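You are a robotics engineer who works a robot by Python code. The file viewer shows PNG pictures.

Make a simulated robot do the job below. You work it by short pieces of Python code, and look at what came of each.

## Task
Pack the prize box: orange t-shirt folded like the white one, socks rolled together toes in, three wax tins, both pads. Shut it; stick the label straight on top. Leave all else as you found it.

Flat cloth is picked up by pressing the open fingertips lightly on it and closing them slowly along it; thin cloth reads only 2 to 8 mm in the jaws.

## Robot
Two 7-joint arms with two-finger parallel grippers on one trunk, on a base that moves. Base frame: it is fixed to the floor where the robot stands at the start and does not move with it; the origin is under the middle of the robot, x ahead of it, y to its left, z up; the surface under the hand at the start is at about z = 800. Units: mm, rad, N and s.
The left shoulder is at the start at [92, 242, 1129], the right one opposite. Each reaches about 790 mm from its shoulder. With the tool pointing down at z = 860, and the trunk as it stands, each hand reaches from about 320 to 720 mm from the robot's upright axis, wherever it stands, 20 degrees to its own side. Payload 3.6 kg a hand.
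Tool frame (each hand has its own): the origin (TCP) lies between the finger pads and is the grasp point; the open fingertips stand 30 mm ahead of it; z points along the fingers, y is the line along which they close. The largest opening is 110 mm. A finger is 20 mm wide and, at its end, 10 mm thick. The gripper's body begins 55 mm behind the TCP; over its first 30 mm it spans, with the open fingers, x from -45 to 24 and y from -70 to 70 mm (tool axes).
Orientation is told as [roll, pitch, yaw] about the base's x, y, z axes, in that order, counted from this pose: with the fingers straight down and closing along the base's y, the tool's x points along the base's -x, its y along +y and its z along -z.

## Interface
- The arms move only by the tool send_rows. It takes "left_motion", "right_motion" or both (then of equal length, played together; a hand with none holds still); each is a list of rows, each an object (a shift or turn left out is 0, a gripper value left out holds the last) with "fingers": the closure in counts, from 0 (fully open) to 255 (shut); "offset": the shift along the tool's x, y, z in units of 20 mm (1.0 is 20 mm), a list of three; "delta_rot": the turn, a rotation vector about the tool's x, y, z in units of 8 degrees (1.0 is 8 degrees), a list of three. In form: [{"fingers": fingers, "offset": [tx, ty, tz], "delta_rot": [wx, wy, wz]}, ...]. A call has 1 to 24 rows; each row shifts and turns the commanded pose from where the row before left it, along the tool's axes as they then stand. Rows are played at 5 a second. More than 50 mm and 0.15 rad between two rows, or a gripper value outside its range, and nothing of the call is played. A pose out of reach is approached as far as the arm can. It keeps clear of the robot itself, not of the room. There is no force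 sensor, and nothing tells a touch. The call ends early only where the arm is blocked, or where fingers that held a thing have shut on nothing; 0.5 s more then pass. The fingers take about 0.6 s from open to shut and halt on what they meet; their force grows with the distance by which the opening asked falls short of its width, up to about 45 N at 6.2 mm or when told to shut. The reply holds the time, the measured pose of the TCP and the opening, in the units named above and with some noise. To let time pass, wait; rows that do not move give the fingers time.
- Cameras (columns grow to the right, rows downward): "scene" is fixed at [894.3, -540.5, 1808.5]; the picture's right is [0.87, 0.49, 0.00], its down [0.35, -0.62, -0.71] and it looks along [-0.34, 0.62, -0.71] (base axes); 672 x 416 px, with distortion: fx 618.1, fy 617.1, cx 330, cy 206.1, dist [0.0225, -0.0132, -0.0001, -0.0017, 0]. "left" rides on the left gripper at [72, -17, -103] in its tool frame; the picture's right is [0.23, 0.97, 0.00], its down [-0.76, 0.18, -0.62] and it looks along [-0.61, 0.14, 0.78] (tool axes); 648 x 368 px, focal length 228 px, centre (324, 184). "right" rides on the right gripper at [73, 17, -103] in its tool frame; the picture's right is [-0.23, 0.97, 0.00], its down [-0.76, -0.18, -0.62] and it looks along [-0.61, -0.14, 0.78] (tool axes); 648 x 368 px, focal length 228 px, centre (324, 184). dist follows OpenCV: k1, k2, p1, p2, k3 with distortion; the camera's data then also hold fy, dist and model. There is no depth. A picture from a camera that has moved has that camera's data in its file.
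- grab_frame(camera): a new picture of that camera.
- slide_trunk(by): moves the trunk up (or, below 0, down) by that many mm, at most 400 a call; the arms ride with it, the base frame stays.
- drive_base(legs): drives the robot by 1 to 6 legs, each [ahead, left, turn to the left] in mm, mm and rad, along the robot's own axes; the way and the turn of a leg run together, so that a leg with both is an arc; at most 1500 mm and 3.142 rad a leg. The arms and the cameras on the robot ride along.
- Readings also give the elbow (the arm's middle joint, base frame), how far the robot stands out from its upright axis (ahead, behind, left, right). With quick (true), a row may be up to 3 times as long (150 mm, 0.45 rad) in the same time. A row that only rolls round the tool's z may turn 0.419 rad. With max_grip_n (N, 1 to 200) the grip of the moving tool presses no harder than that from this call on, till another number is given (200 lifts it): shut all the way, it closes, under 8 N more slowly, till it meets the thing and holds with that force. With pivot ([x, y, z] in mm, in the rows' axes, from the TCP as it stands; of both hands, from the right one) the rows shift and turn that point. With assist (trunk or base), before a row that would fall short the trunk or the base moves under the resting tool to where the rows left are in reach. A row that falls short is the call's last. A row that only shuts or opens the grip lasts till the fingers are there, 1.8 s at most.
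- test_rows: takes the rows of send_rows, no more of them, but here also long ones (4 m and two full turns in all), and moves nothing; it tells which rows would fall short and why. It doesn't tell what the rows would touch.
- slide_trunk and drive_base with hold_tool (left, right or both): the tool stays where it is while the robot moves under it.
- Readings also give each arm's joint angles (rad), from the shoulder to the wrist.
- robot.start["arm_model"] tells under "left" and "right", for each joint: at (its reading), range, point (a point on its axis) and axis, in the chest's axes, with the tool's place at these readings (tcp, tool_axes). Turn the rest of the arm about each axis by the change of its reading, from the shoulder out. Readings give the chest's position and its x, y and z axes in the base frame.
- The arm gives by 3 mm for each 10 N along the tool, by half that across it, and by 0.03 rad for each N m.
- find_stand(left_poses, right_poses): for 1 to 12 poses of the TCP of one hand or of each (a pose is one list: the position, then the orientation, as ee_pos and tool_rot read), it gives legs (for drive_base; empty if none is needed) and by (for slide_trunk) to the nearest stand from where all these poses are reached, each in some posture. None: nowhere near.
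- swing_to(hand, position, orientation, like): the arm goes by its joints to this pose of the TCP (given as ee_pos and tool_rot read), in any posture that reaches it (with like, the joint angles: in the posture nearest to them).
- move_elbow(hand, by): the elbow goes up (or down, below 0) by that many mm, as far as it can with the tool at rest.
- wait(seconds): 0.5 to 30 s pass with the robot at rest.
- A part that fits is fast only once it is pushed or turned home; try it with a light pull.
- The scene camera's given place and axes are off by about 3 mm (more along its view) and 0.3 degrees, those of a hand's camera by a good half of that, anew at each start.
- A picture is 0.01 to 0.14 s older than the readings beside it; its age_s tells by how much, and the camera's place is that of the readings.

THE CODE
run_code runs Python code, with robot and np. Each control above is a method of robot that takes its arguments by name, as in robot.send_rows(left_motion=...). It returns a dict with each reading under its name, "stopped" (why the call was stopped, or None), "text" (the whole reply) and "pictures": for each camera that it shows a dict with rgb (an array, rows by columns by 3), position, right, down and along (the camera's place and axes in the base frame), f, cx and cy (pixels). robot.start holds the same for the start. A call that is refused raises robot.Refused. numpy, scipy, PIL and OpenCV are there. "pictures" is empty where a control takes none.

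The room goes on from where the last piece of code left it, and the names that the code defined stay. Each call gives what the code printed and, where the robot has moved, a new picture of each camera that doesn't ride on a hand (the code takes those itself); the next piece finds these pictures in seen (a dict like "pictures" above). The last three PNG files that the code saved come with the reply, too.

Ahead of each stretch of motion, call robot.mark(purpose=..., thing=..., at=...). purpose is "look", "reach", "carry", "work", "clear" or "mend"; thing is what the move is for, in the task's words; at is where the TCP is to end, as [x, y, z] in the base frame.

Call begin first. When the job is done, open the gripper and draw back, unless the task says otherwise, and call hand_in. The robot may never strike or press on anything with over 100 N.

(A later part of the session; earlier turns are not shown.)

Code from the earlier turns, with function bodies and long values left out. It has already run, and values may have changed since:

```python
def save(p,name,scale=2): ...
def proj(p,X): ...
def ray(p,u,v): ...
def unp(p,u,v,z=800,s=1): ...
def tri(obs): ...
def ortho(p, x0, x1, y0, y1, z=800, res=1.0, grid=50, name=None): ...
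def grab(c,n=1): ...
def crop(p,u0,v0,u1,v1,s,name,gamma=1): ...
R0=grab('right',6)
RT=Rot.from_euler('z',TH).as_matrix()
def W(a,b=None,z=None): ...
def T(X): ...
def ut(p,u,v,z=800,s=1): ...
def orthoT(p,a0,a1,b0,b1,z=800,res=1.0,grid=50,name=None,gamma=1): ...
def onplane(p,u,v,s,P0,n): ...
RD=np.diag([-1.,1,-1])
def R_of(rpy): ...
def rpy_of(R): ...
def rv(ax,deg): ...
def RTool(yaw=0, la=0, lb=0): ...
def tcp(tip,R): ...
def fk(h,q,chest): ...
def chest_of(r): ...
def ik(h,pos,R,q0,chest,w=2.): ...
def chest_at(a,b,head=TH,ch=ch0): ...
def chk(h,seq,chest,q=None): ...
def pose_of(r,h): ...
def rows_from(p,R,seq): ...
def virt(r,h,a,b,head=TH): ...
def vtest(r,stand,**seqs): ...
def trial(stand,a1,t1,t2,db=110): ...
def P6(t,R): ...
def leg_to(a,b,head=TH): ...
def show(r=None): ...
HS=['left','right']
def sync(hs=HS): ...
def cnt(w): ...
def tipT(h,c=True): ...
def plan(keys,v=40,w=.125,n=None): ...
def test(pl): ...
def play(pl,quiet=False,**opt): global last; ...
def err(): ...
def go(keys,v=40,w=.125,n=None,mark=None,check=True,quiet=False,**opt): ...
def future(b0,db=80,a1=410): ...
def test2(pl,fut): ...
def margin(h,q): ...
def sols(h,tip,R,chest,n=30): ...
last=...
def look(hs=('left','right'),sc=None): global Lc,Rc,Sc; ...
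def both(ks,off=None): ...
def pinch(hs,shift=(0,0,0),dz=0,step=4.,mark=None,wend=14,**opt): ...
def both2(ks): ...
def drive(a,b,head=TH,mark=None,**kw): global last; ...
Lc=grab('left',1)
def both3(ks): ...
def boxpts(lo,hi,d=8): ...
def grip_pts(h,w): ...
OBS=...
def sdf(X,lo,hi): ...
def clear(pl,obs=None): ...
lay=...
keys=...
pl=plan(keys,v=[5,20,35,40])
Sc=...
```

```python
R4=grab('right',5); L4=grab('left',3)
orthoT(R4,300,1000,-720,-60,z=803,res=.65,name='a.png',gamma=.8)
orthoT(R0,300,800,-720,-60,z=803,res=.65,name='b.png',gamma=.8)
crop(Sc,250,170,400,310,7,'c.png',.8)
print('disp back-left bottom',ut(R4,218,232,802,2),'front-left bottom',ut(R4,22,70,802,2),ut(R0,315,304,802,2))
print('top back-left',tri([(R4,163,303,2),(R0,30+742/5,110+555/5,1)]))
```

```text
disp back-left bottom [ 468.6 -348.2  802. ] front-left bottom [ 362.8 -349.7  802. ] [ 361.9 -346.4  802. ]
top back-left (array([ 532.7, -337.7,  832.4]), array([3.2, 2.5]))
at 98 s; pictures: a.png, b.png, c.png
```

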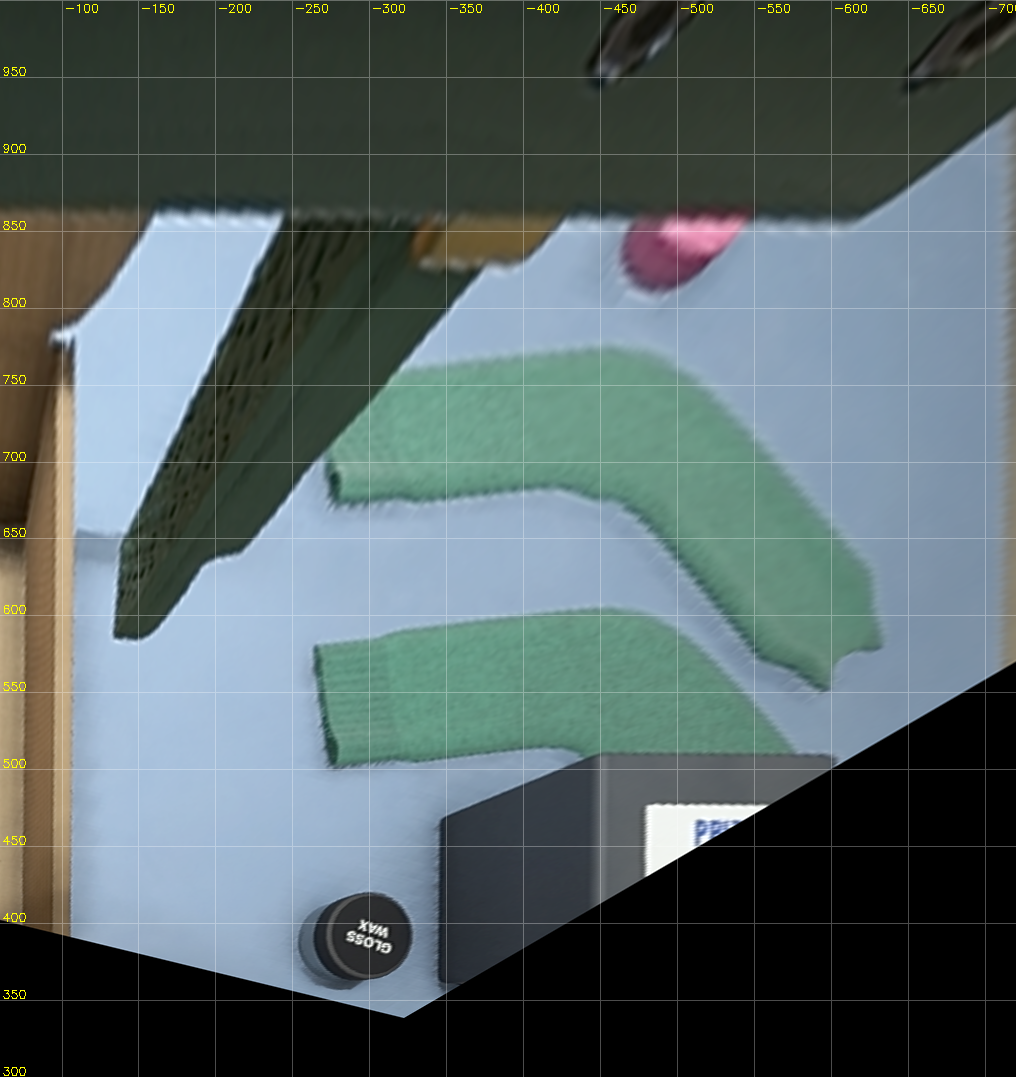

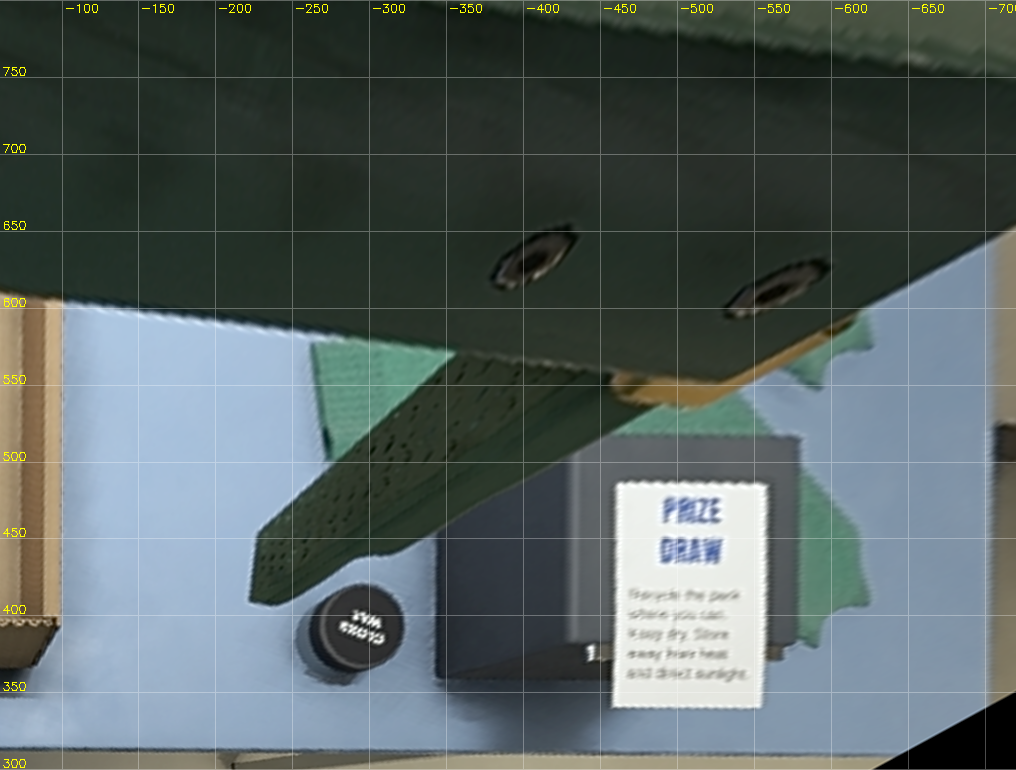

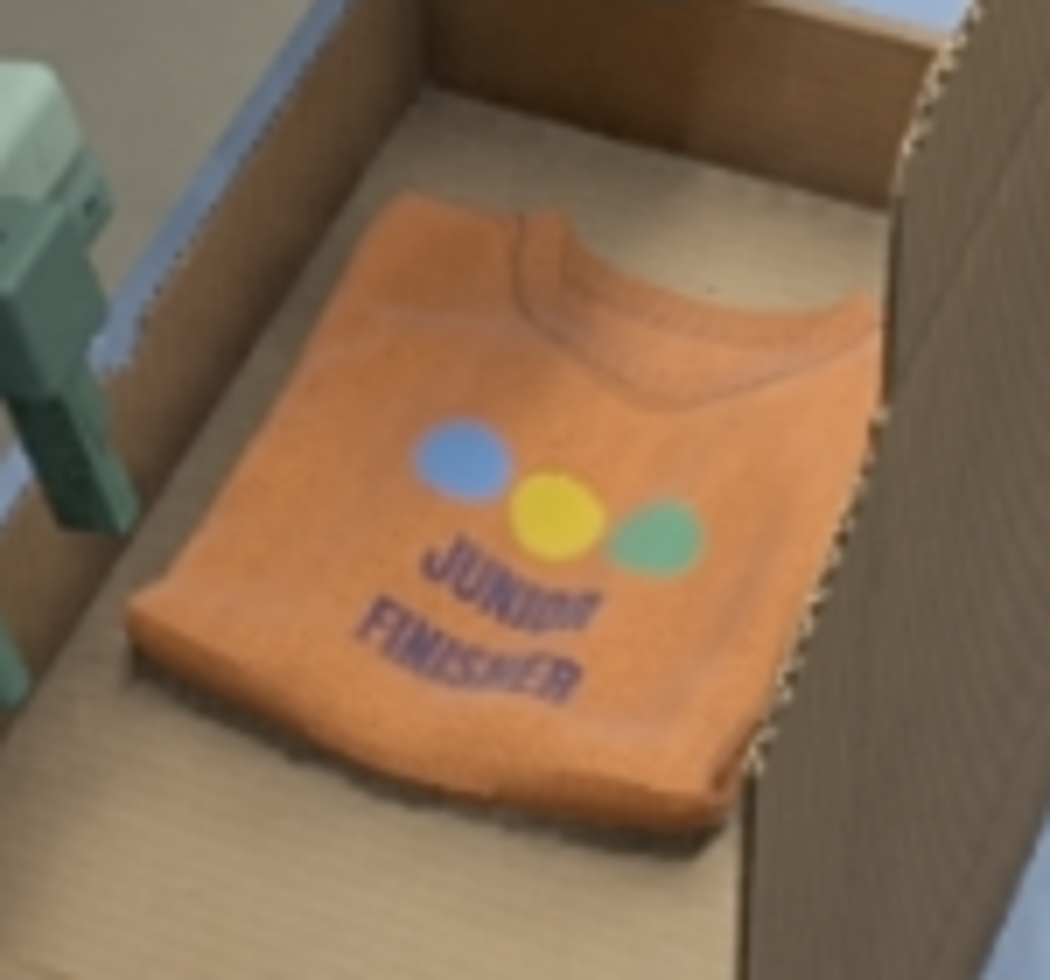

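```python
orthoT(R0,-400,1300,-2200,200,z=0,res=2.2,grid=200,name='a.png',gamma=.7)
stand=(35,-500)
vtest(last,stand,left=[([600,-330,930],RTool(0,-5)),([712,-295,800],RTool(0,-8)),([712,-295,900],RTool(0,-8)),([542,-295,805],RTool(0,0))],right=[([520,-620,930],RTool(-30)),([580,-598,800],RTool(-47)),([580,-598,900],RTool(-47)),([410,-598,805],RTool(-47))]);
```

```text
every row is in reach
at 98 s; pictures: scene, a.png
```

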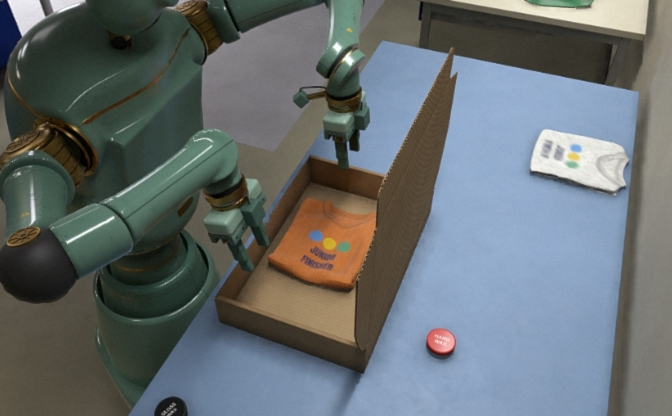

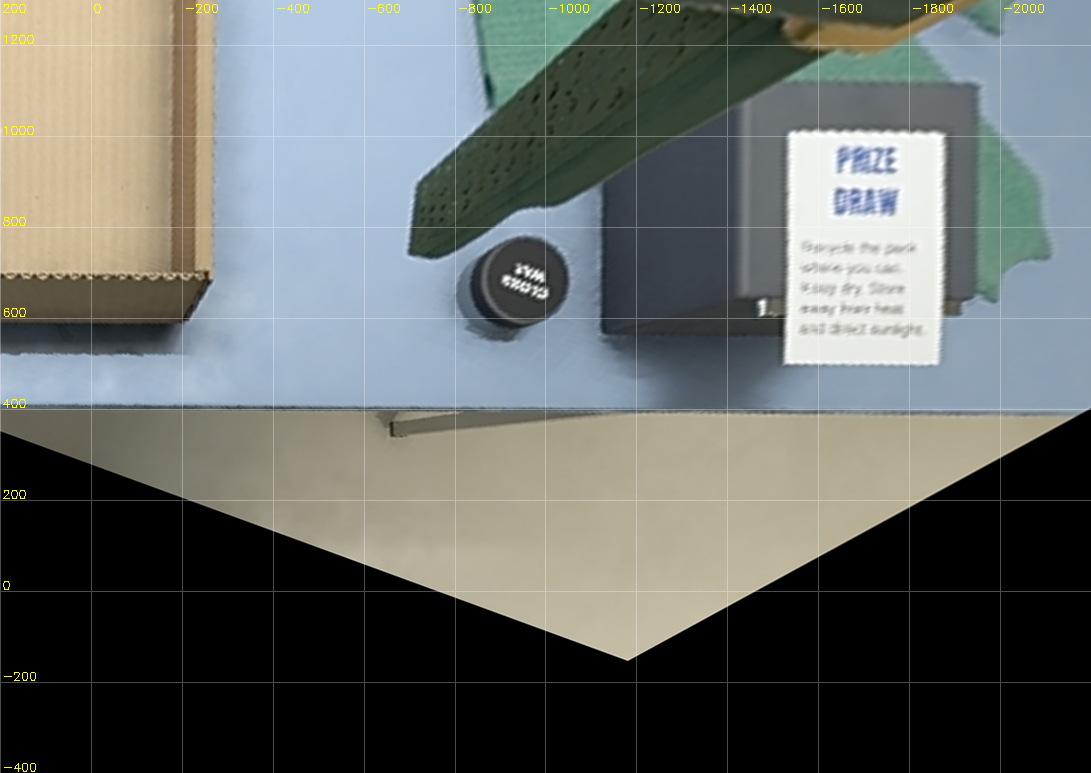

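```python
def RS(psi,th=0,side=0): # tool y along the sock (psi from +b), wrist leaning th deg forward along it, side deg away from the camera
    return RT@rv([0,0,1],psi)@rv([1,0,0],-th)@rv([0,1,0],side)@RD
roll=[([450,-560,900],RS(-47)),([400,-607,800],RS(-47,-15)),([474,-539,825],RS(-47,45)),([440,-570,800],RS(-47,-20)),([525,-492,830],RS(-35,50)),([490,-520,800],RS(-35,-20)),([550,-410,835],RS(-5,50)),([550,-450,800],RS(0,-20)),([545,-300,840],RS(5,50))]
for stand in [(35,-500),(35,-560),(10,-540)]:
    print(stand)
    for h in HS:
        p,R=virt(last,h,*stand)
        print('  ',robot.test_rows(**{h+'_motion':rows_from(p,R,[(tcp(t,R_),R_,None) for t,R_ in roll])})['text'][:170])
```

```text
(35, -500)
   left hand would fall short: row 2, 3 (row 2: the arm would meet the other arm; short by 119.0 mm and 0.244 rad; another posture of the arm reaches the last pose; with ass
   right hand would fall short: row 5, 6, 7, 8, 9 (row 5: the arm would meet the other arm; short by 63.0 mm and 0.524 rad; no clear posture reaches the last pose from here;
(35, -560)
   every row is in reach
   right hand would fall short: row 3, 4, 5, 6, 7, 8, 9 (row 3: the arm would meet the other arm; short by 52.0 mm and 0.419 rad; no clear posture reaches the last pose from
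(10, -540)
   left hand would fall short: row 2 (row 2: the arm would meet the other arm; short by 61.0 mm and 0.122 rad; another posture of the arm reaches the last pose; with assist 
   right hand would fall short: row 3, 4, 5, 6, 7, 8, 9 (row 3: the arm would meet the other arm; short by 46.0 mm and 0.367 rad; no clear posture reaches the last pose from
at 98 s; pictures: scene
```

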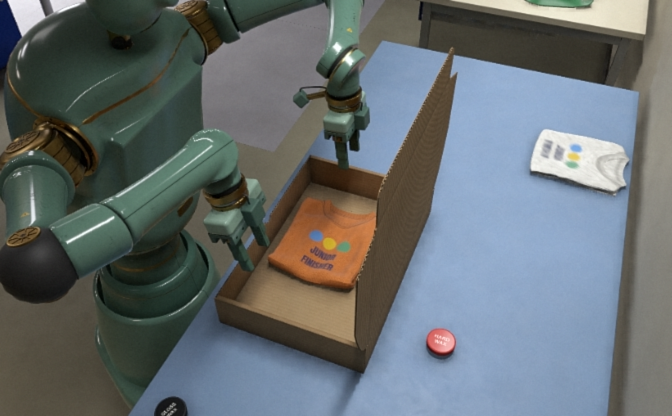

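```python
stand=(35,-555)
o=vtest(last,stand,left=[([600,-330,930],RTool(0,-5)),([712,-295,800],RTool(0,-8)),([712,-295,900],RTool(0,-8)),([542,-295,805],RTool(0,0))],right=[([520,-620,930],RTool(-30)),([580,-598,800],RTool(-47)),([580,-598,900],RTool(-47)),([410,-598,805],RTool(-47))])
if 'every row' in o['text']:
    drive(*stand,mark=('reach','socks',tcp([712,-295,800],RTool(0))))
    Lc=grab('left',4); Rc=grab('right',4); L5=Lc; R5=Rc
    save(Lc,'L.png'); save(Rc,'R.png'); orthoT(Lc,300,1000,-750,-60,z=803,res=.65,name='a.png',gamma=.8)
```

```text
every row is in reach
stopped: None t 101.8
left tipT [ 523.5 -403.7  975.3] zT [0.084, 0.003, -0.996] yT [0.0, 1.0, 0.0] w 51.0 q [2.12, 0.6, -1.8, 1.9, 2.29, -1.73, 1.78] elb [ 385.8 -142.3 1219.1]
right tipT [ 473.4 -713.8  985.4] zT [0.263, 0.007, -0.965] yT [-0.0, 1.0, 0.01] w 49.6 q [2.18, 0.85, -1.78, 2.29, -2.09, 1.72, -2.23] elb [ 339.1 -994.7 1216.9]
base [  37.5 -538. ] 0.26 chest [ 108.  -537.9 1134.9] [-248.0, 515.0]
at 102 s; pictures: scene, L.png, R.png, a.png
```

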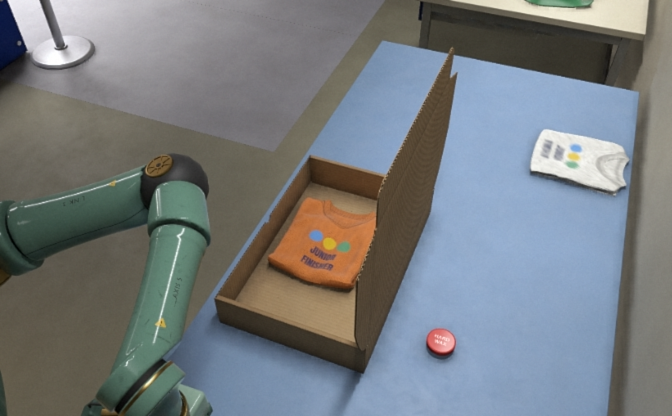

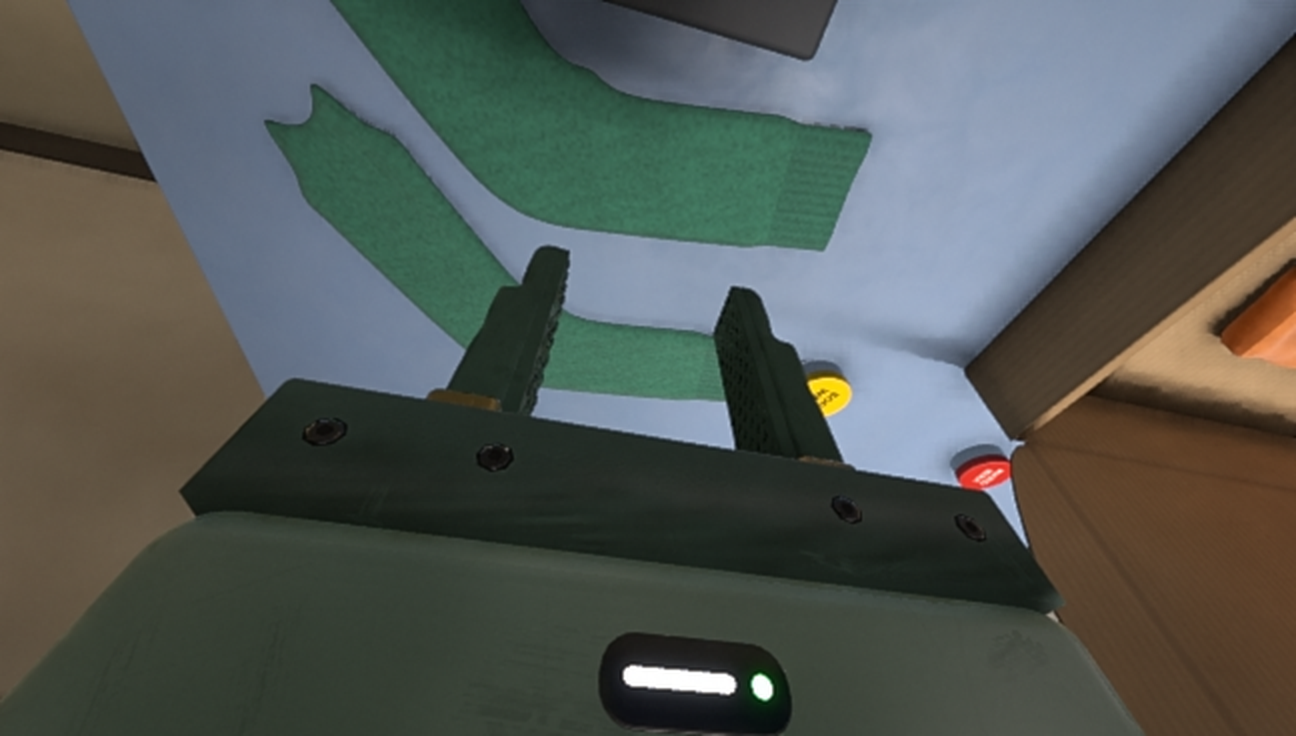

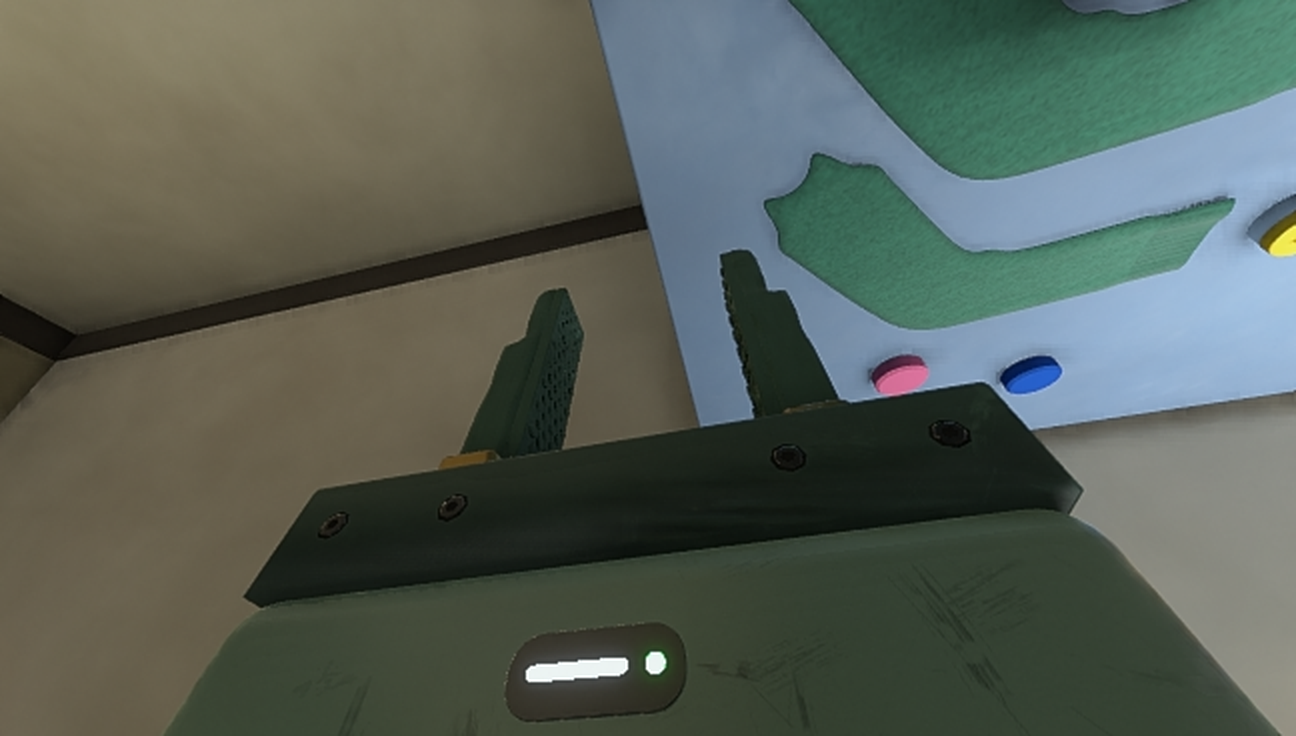

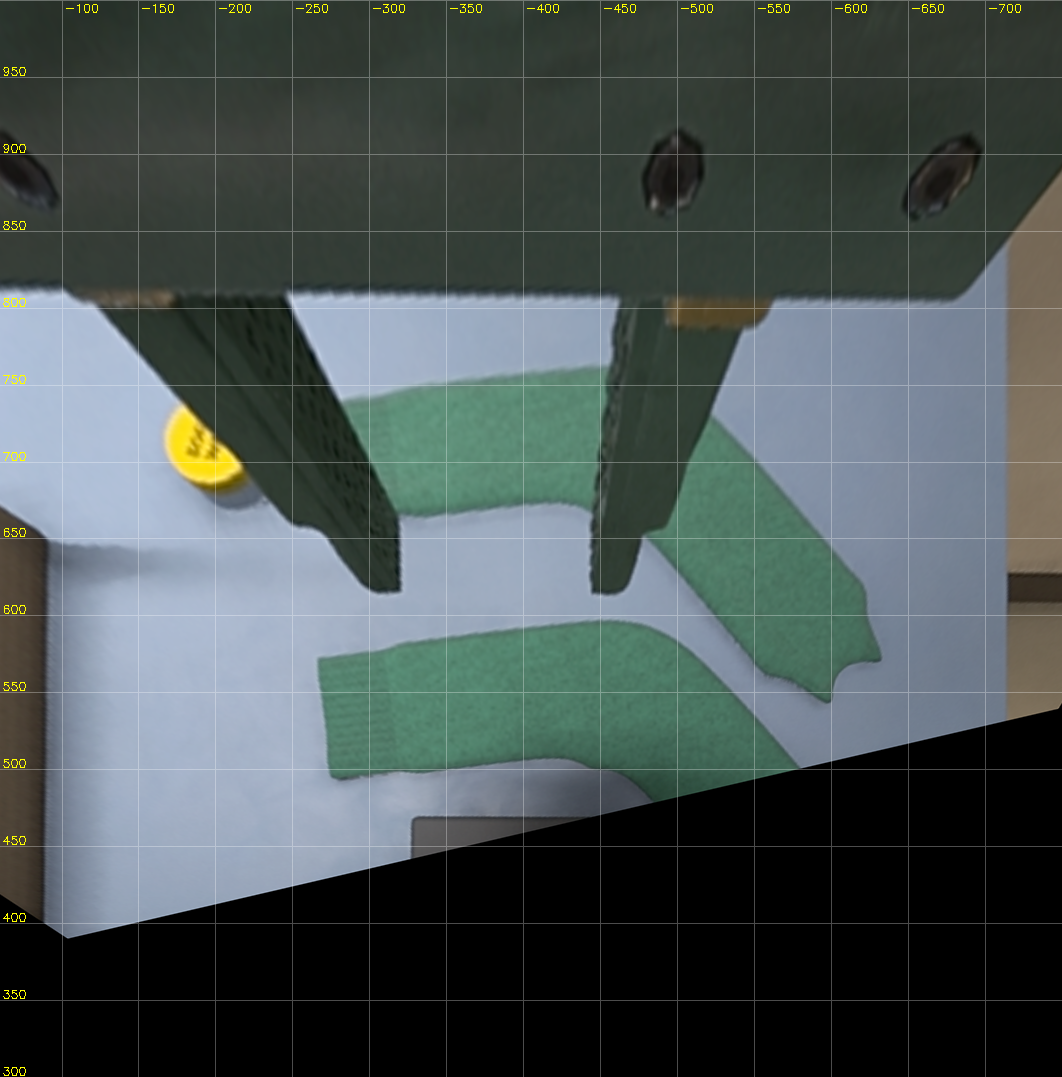

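```python
orthoT(R5,450,1050,-750,-150,z=803,res=.6,name='a.png',gamma=.8)
print('L: A cuff',ut(L5,872,131,802,2),ut(L5,824,250,802,2),'B toe',ut(L5,314,85,801,2),ut(L5,265,121,801,2))
print('R: B cuff',ut(R5,1235,199,804,2),ut(R5,1184,266,804,2),'B toe',ut(R5,815,154,804,2),ut(R5,764,204,804,2))
print('R0: A toe',ut(R0,30+178/5,110+517/5,803),ut(R0,30+162/5,110+447/5,803),'B toe',ut(R0,30+523/5,110+748/5,803),ut(R0,30+526/5,110+702/5,803))
print('pink',ut(R5,902,378,820,2),'blue',ut(R5,1033,378,820,2))
```

```text
L: A cuff [ 493.4 -275.5  802. ] [ 572.1 -265.5  802. ] B toe [ 544.7 -599.1  801. ] [ 572.  -633.3  801. ]
R: B cuff [ 676.8 -272.1  804. ] [ 750.  -261.7  804. ] B toe [ 552.6 -603.8  804. ] [ 582.4 -638.2  804. ]
R0: A toe [ 408.5 -622.   803. ] [ 380.4 -590.3  803. ] B toe [ 576.4 -625.9  803. ] [ 548.9 -594.2  803. ]
pink [ 834.6 -494.8  820. ] blue [ 884.4 -341.2  820. ]
at 102 s; pictures: a.png
```

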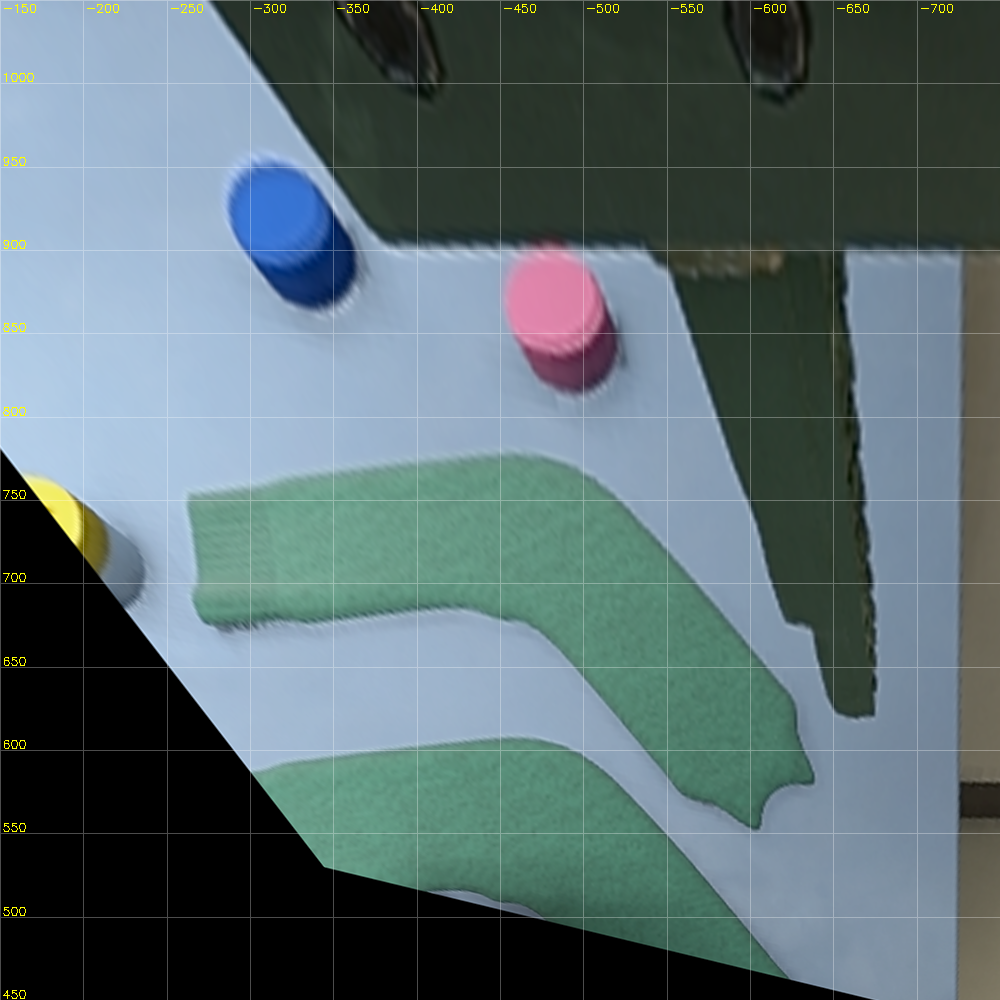

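```python
OBS['disp']=([335,-457,800],[470,-346,876]); OBS['ytin']=([670,-240,800],[730,-180,825]); OBS['ktin']=([357,-315,800],[415,-257,825])
keys={'left':[([660,-320,880],RTool(0,-6),40),([704,-300,825],RTool(0,-6),38),([704,-300,799.5],RTool(0,-6),38)],
      'right':[([575,-620,885],RS(-38),40),([602,-591,828],RS(-48),38),([602,-591,801.5],RS(-48),38)]}
pl=plan(keys,v=[38,28,10]); clear(pl)
if go(keys,v=[38,28,10],mark=('reach','socks')): look()
```

```text
clear left {'fing-table': (-2, 12)}
 clear right {'fing-table': (2, 12)}
rows 13
stopped: None t 105.0
left tipT [ 703.9 -300.4  800.5] zT [0.104, -0.002, -0.995] yT [0.0, 1.0, -0.0] w 37.7 q [1.62, 0.43, -1.69, 0.91, 1.95, -1.49, 0.93] elb [ 418.8 -193.6 1083. ]
right tipT [ 601.9 -590.7  803. ] zT [0.0, 0.0, -1.0] yT [0.74, 0.67, 0.0] w 36.7 q [1.67, 0.21, -1.78, 1.24, -2.05, 1.57, -1.73] elb [ 436.  -817.2 1095.1]
base [  37.5 -538. ] 0.26 chest [ 107.7 -538.2 1135. ] [-248.0, 515.0]
 err left [-0.1 -0.4  1. ] [-0.002, 0.001, -0.005]
 err right [-0.1  0.3  1.5] [0.0, 0.0, 0.003]
at 105 s; pictures: scene, L.png, R.png
```

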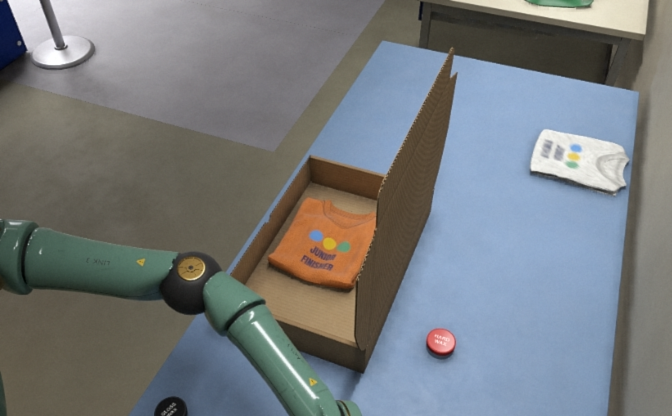

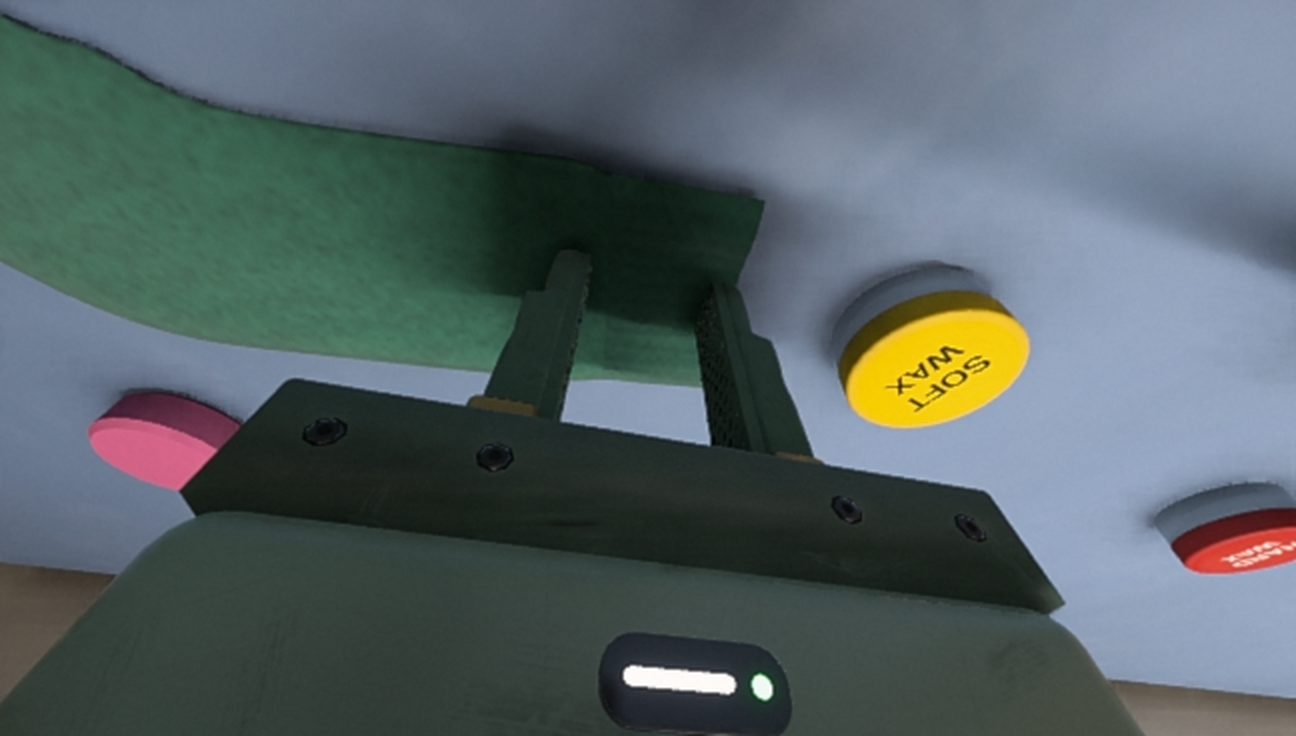

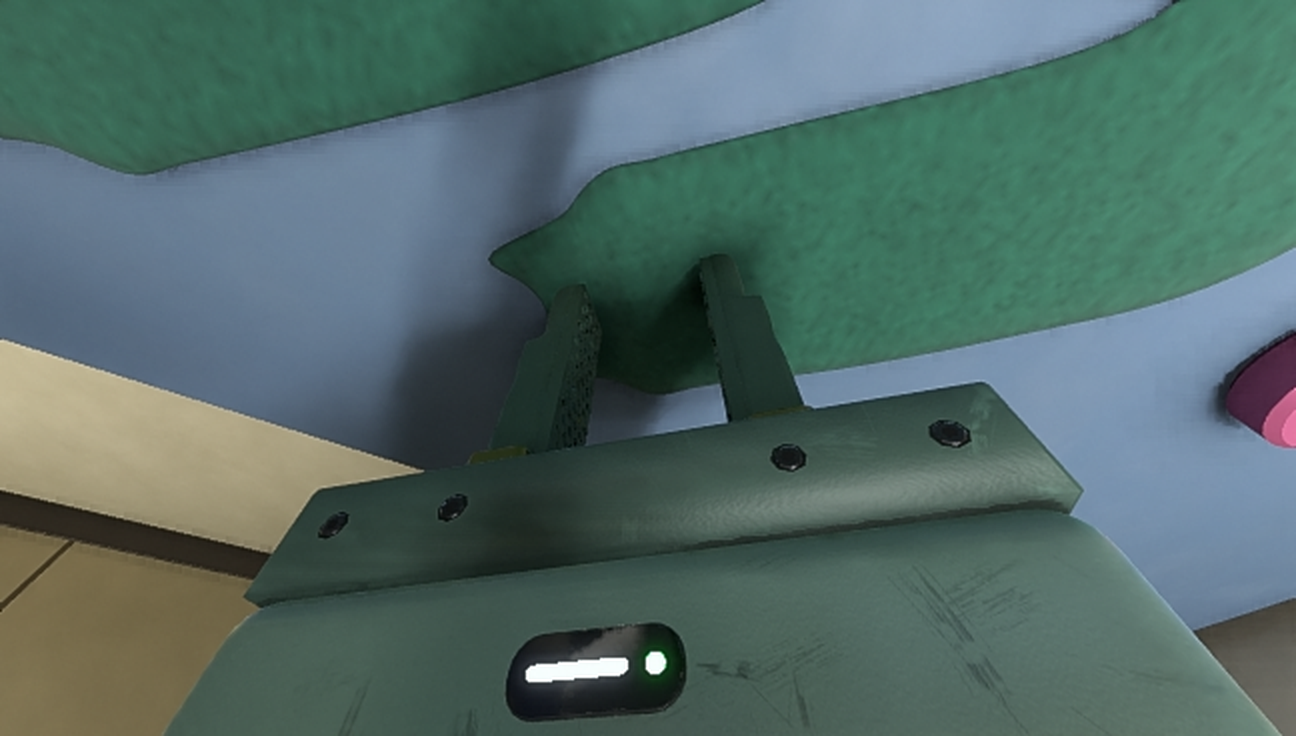

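```python
dF=np.array([.745,.667,0])
pinch(HS,shift={'left':(0,-15,0),'right':15*dF},dz=-1,mark=('work','socks'))
look()
```

```text
rows 8
stopped: None t 106.8
left tipT [ 703.9 -315.2  800.2] zT [0.105, 0.005, -0.994] yT [-0.0, 1.0, 0.0] w 4.1 q [1.62, 0.39, -1.69, 0.9, 1.95, -1.5, 0.97] elb [ 422.6 -203.3 1082.9]
right tipT [ 613.5 -581.   802.7] zT [0.004, 0.003, -1.0] yT [0.74, 0.67, 0.0] w 3.1 q [1.67, 0.16, -1.78, 1.15, -2.04, 1.57, -1.76] elb [ 437.8 -801.5 1093. ]
base [  37.5 -538. ] 0.26 chest [ 107.6 -538.3 1135.2] [-248.0, 515.0]
 err left [-0.1 -0.2  1.7] [0.005, -0.0, 0.002]
 err right [ 0.4 -0.   2.2] [0.003, -0.004, -0.002]
at 107 s; pictures: scene, L.png, R.png
```

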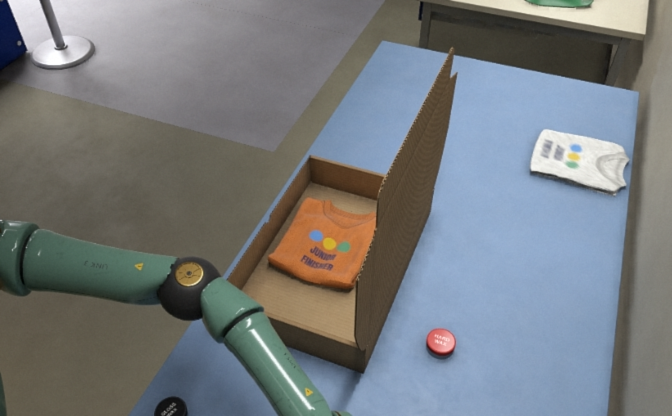

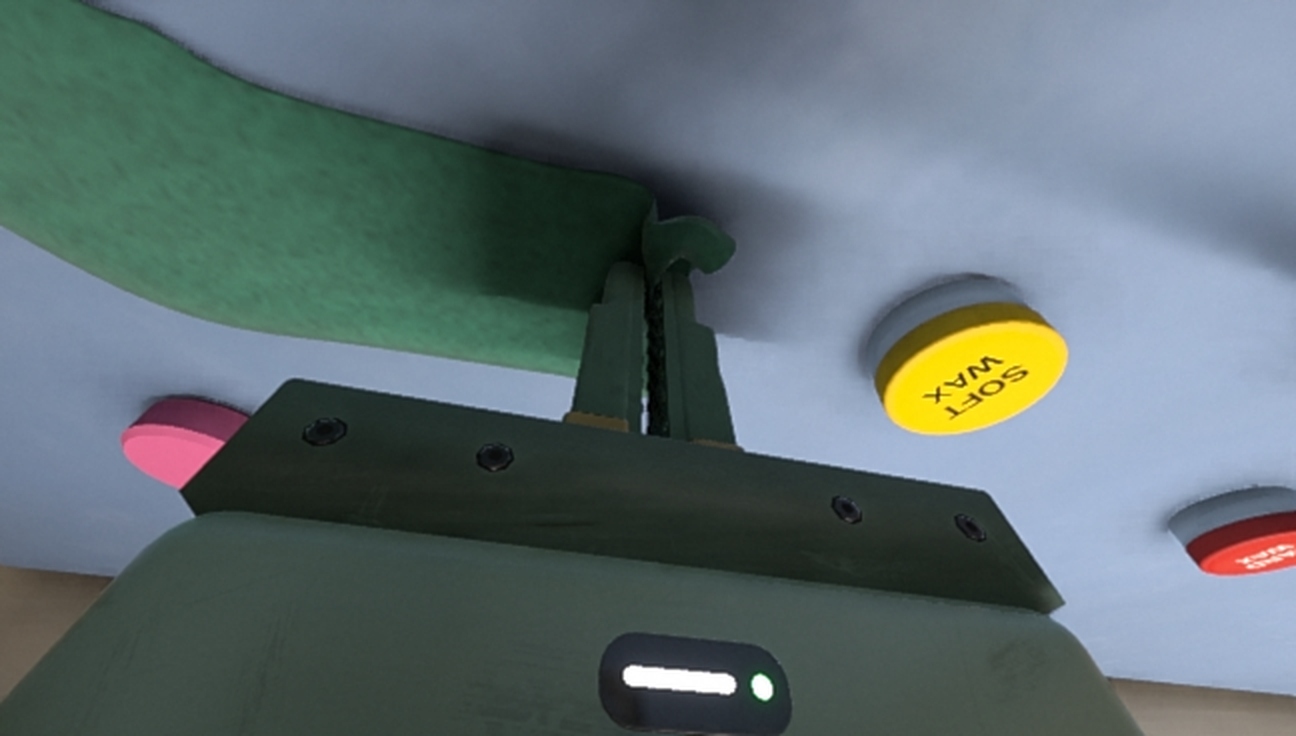

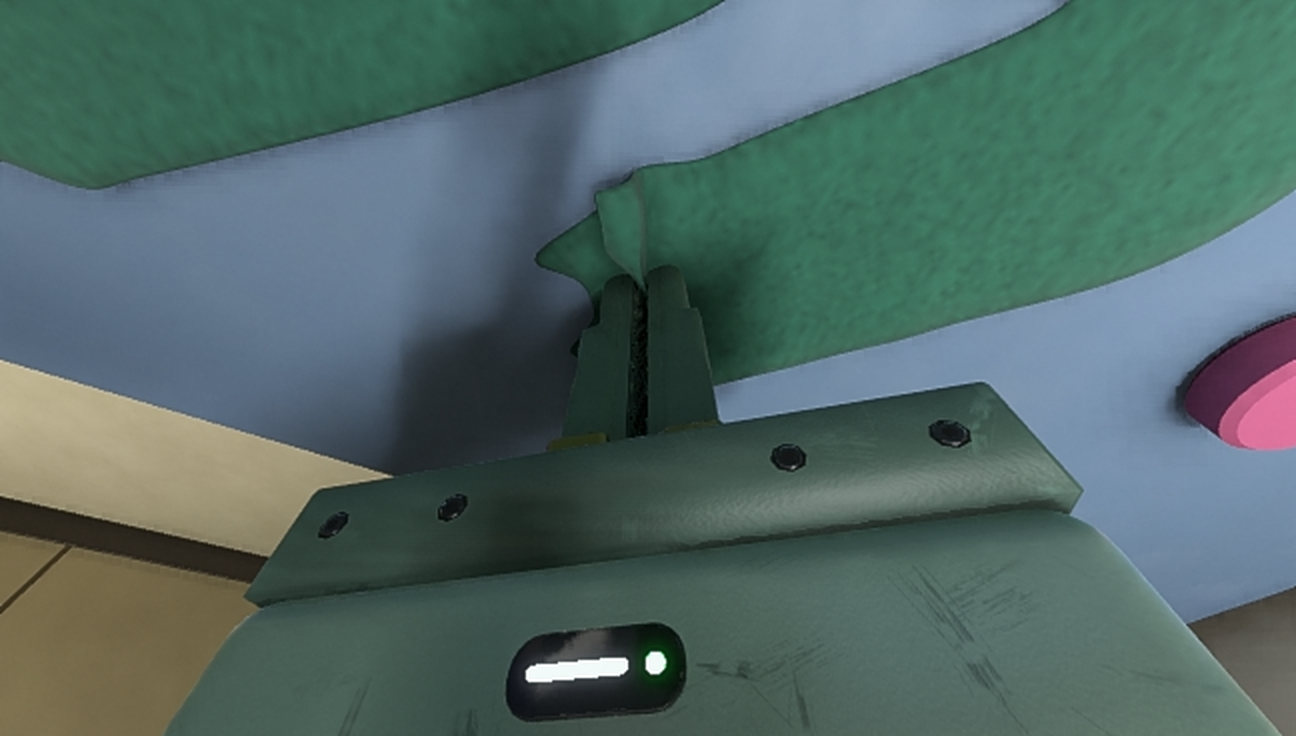

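```python
base={h:tipT(h) for h in HS}
def rel(ds): return {h:[(base[h]+np.array(d,float),None) for d in ds] for h in HS}
go(rel([(-10,-5,45),(-70,-25,95)]),v=22,mark=('carry','socks'))
look()
```

```text
rows 8
stopped: None t 108.9
left tipT [ 634.4 -340.2  894.4] zT [0.105, 0.001, -0.994] yT [-0.0, 1.0, 0.0] w 4.1 q [1.85, 0.6, -1.75, 1.46, 2.07, -1.65, 1.36] elb [ 400.7 -144.1 1146.9]
right tipT [ 542.9 -606.4  895.7] zT [-0.003, 0.003, -1.0] yT [0.74, 0.67, 0.0] w 3.1 q [1.85, 0.39, -1.72, 1.65, -2.03, 1.73, -1.58] elb [ 426.4 -870.5 1150.8]
base [  37.5 -538. ] 0.26 chest [ 108.5 -537.8 1134.1] [-248.0, 515.0]
 err left [ 0.4 -0.2  0.9] [0.001, -0.0, 0.004]
 err right [-0.3 -0.4  0.2] [0.003, 0.003, -0.002]
at 109 s; pictures: scene, L.png, R.png
```

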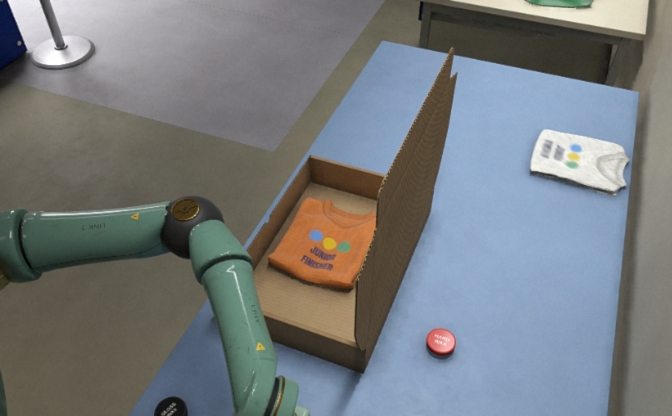

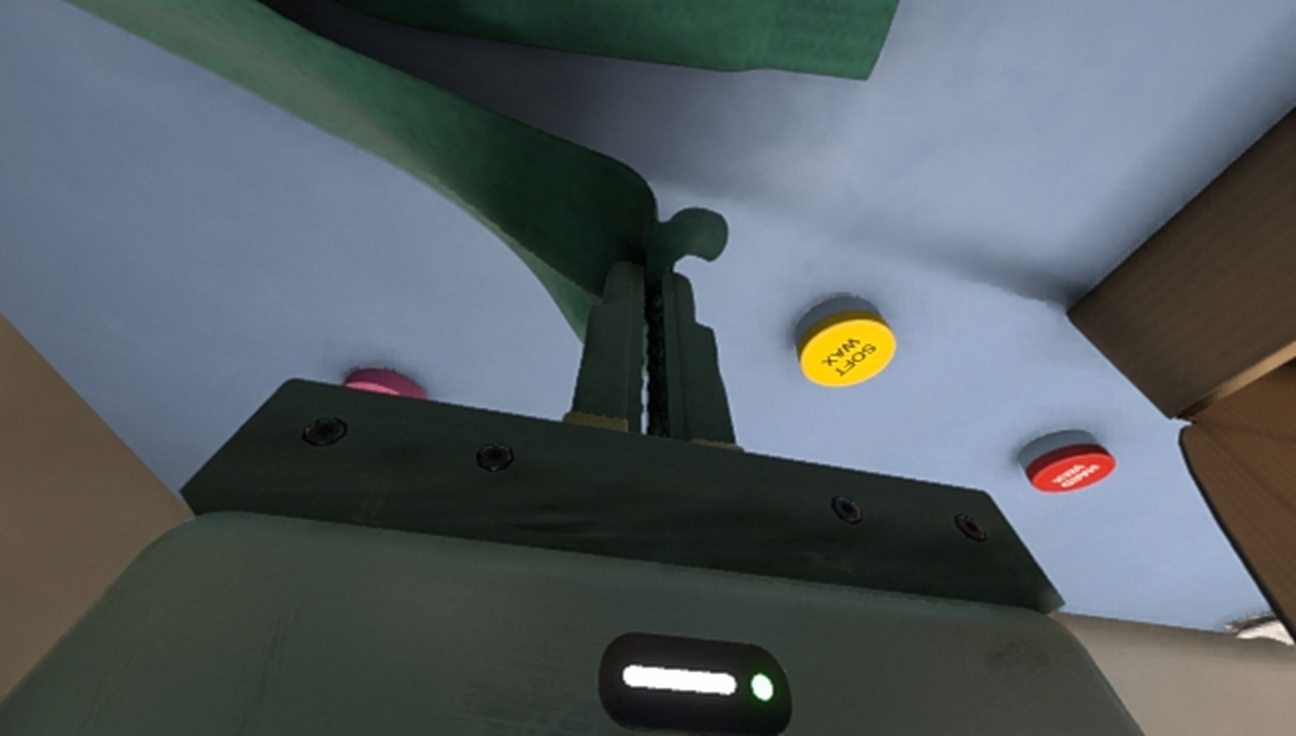

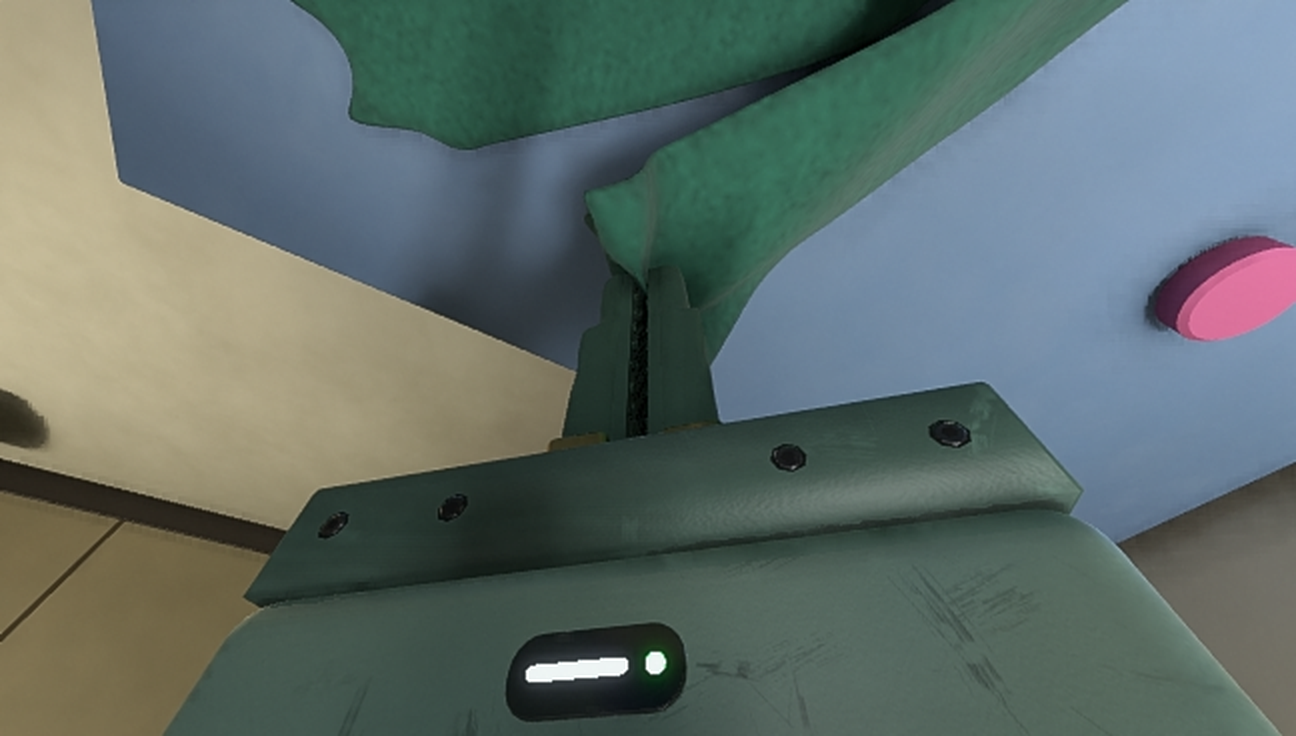

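```python
go(rel([(-125,-12,72),(-162,-1,32),(-169,2,9)]),v=18,mark=('carry','socks'))
look()
```

```text
rows 10
stopped: None t 111.8
left tipT [ 535.6 -313.3  808.1] zT [0.101, 0.0, -0.995] yT [-0.0, 1.0, 0.0] w 4.1 q [1.71, 0.83, -1.83, 1.89, 1.77, -1.48, 1.54] elb [ 356.5  -84.3 1109.1]
right tipT [ 444.1 -579.5  808.9] zT [-0.001, 0.004, -1.0] yT [0.74, 0.67, 0.0] w 3.1 q [1.67, 0.36, -1.8, 1.94, -2.24, 1.62, -1.17] elb [ 427.6 -861.5 1095. ]
base [  37.5 -538. ] 0.26 chest [ 108.6 -537.9 1134.1] [-248.0, 515.0]
 err left [ 0.6 -0.3  0.6] [-0.0, 0.004, 0.002]
 err right [-0.  -0.5 -0.6] [0.004, 0.001, -0.002]
at 113 s; pictures: scene, L.png, R.png
```

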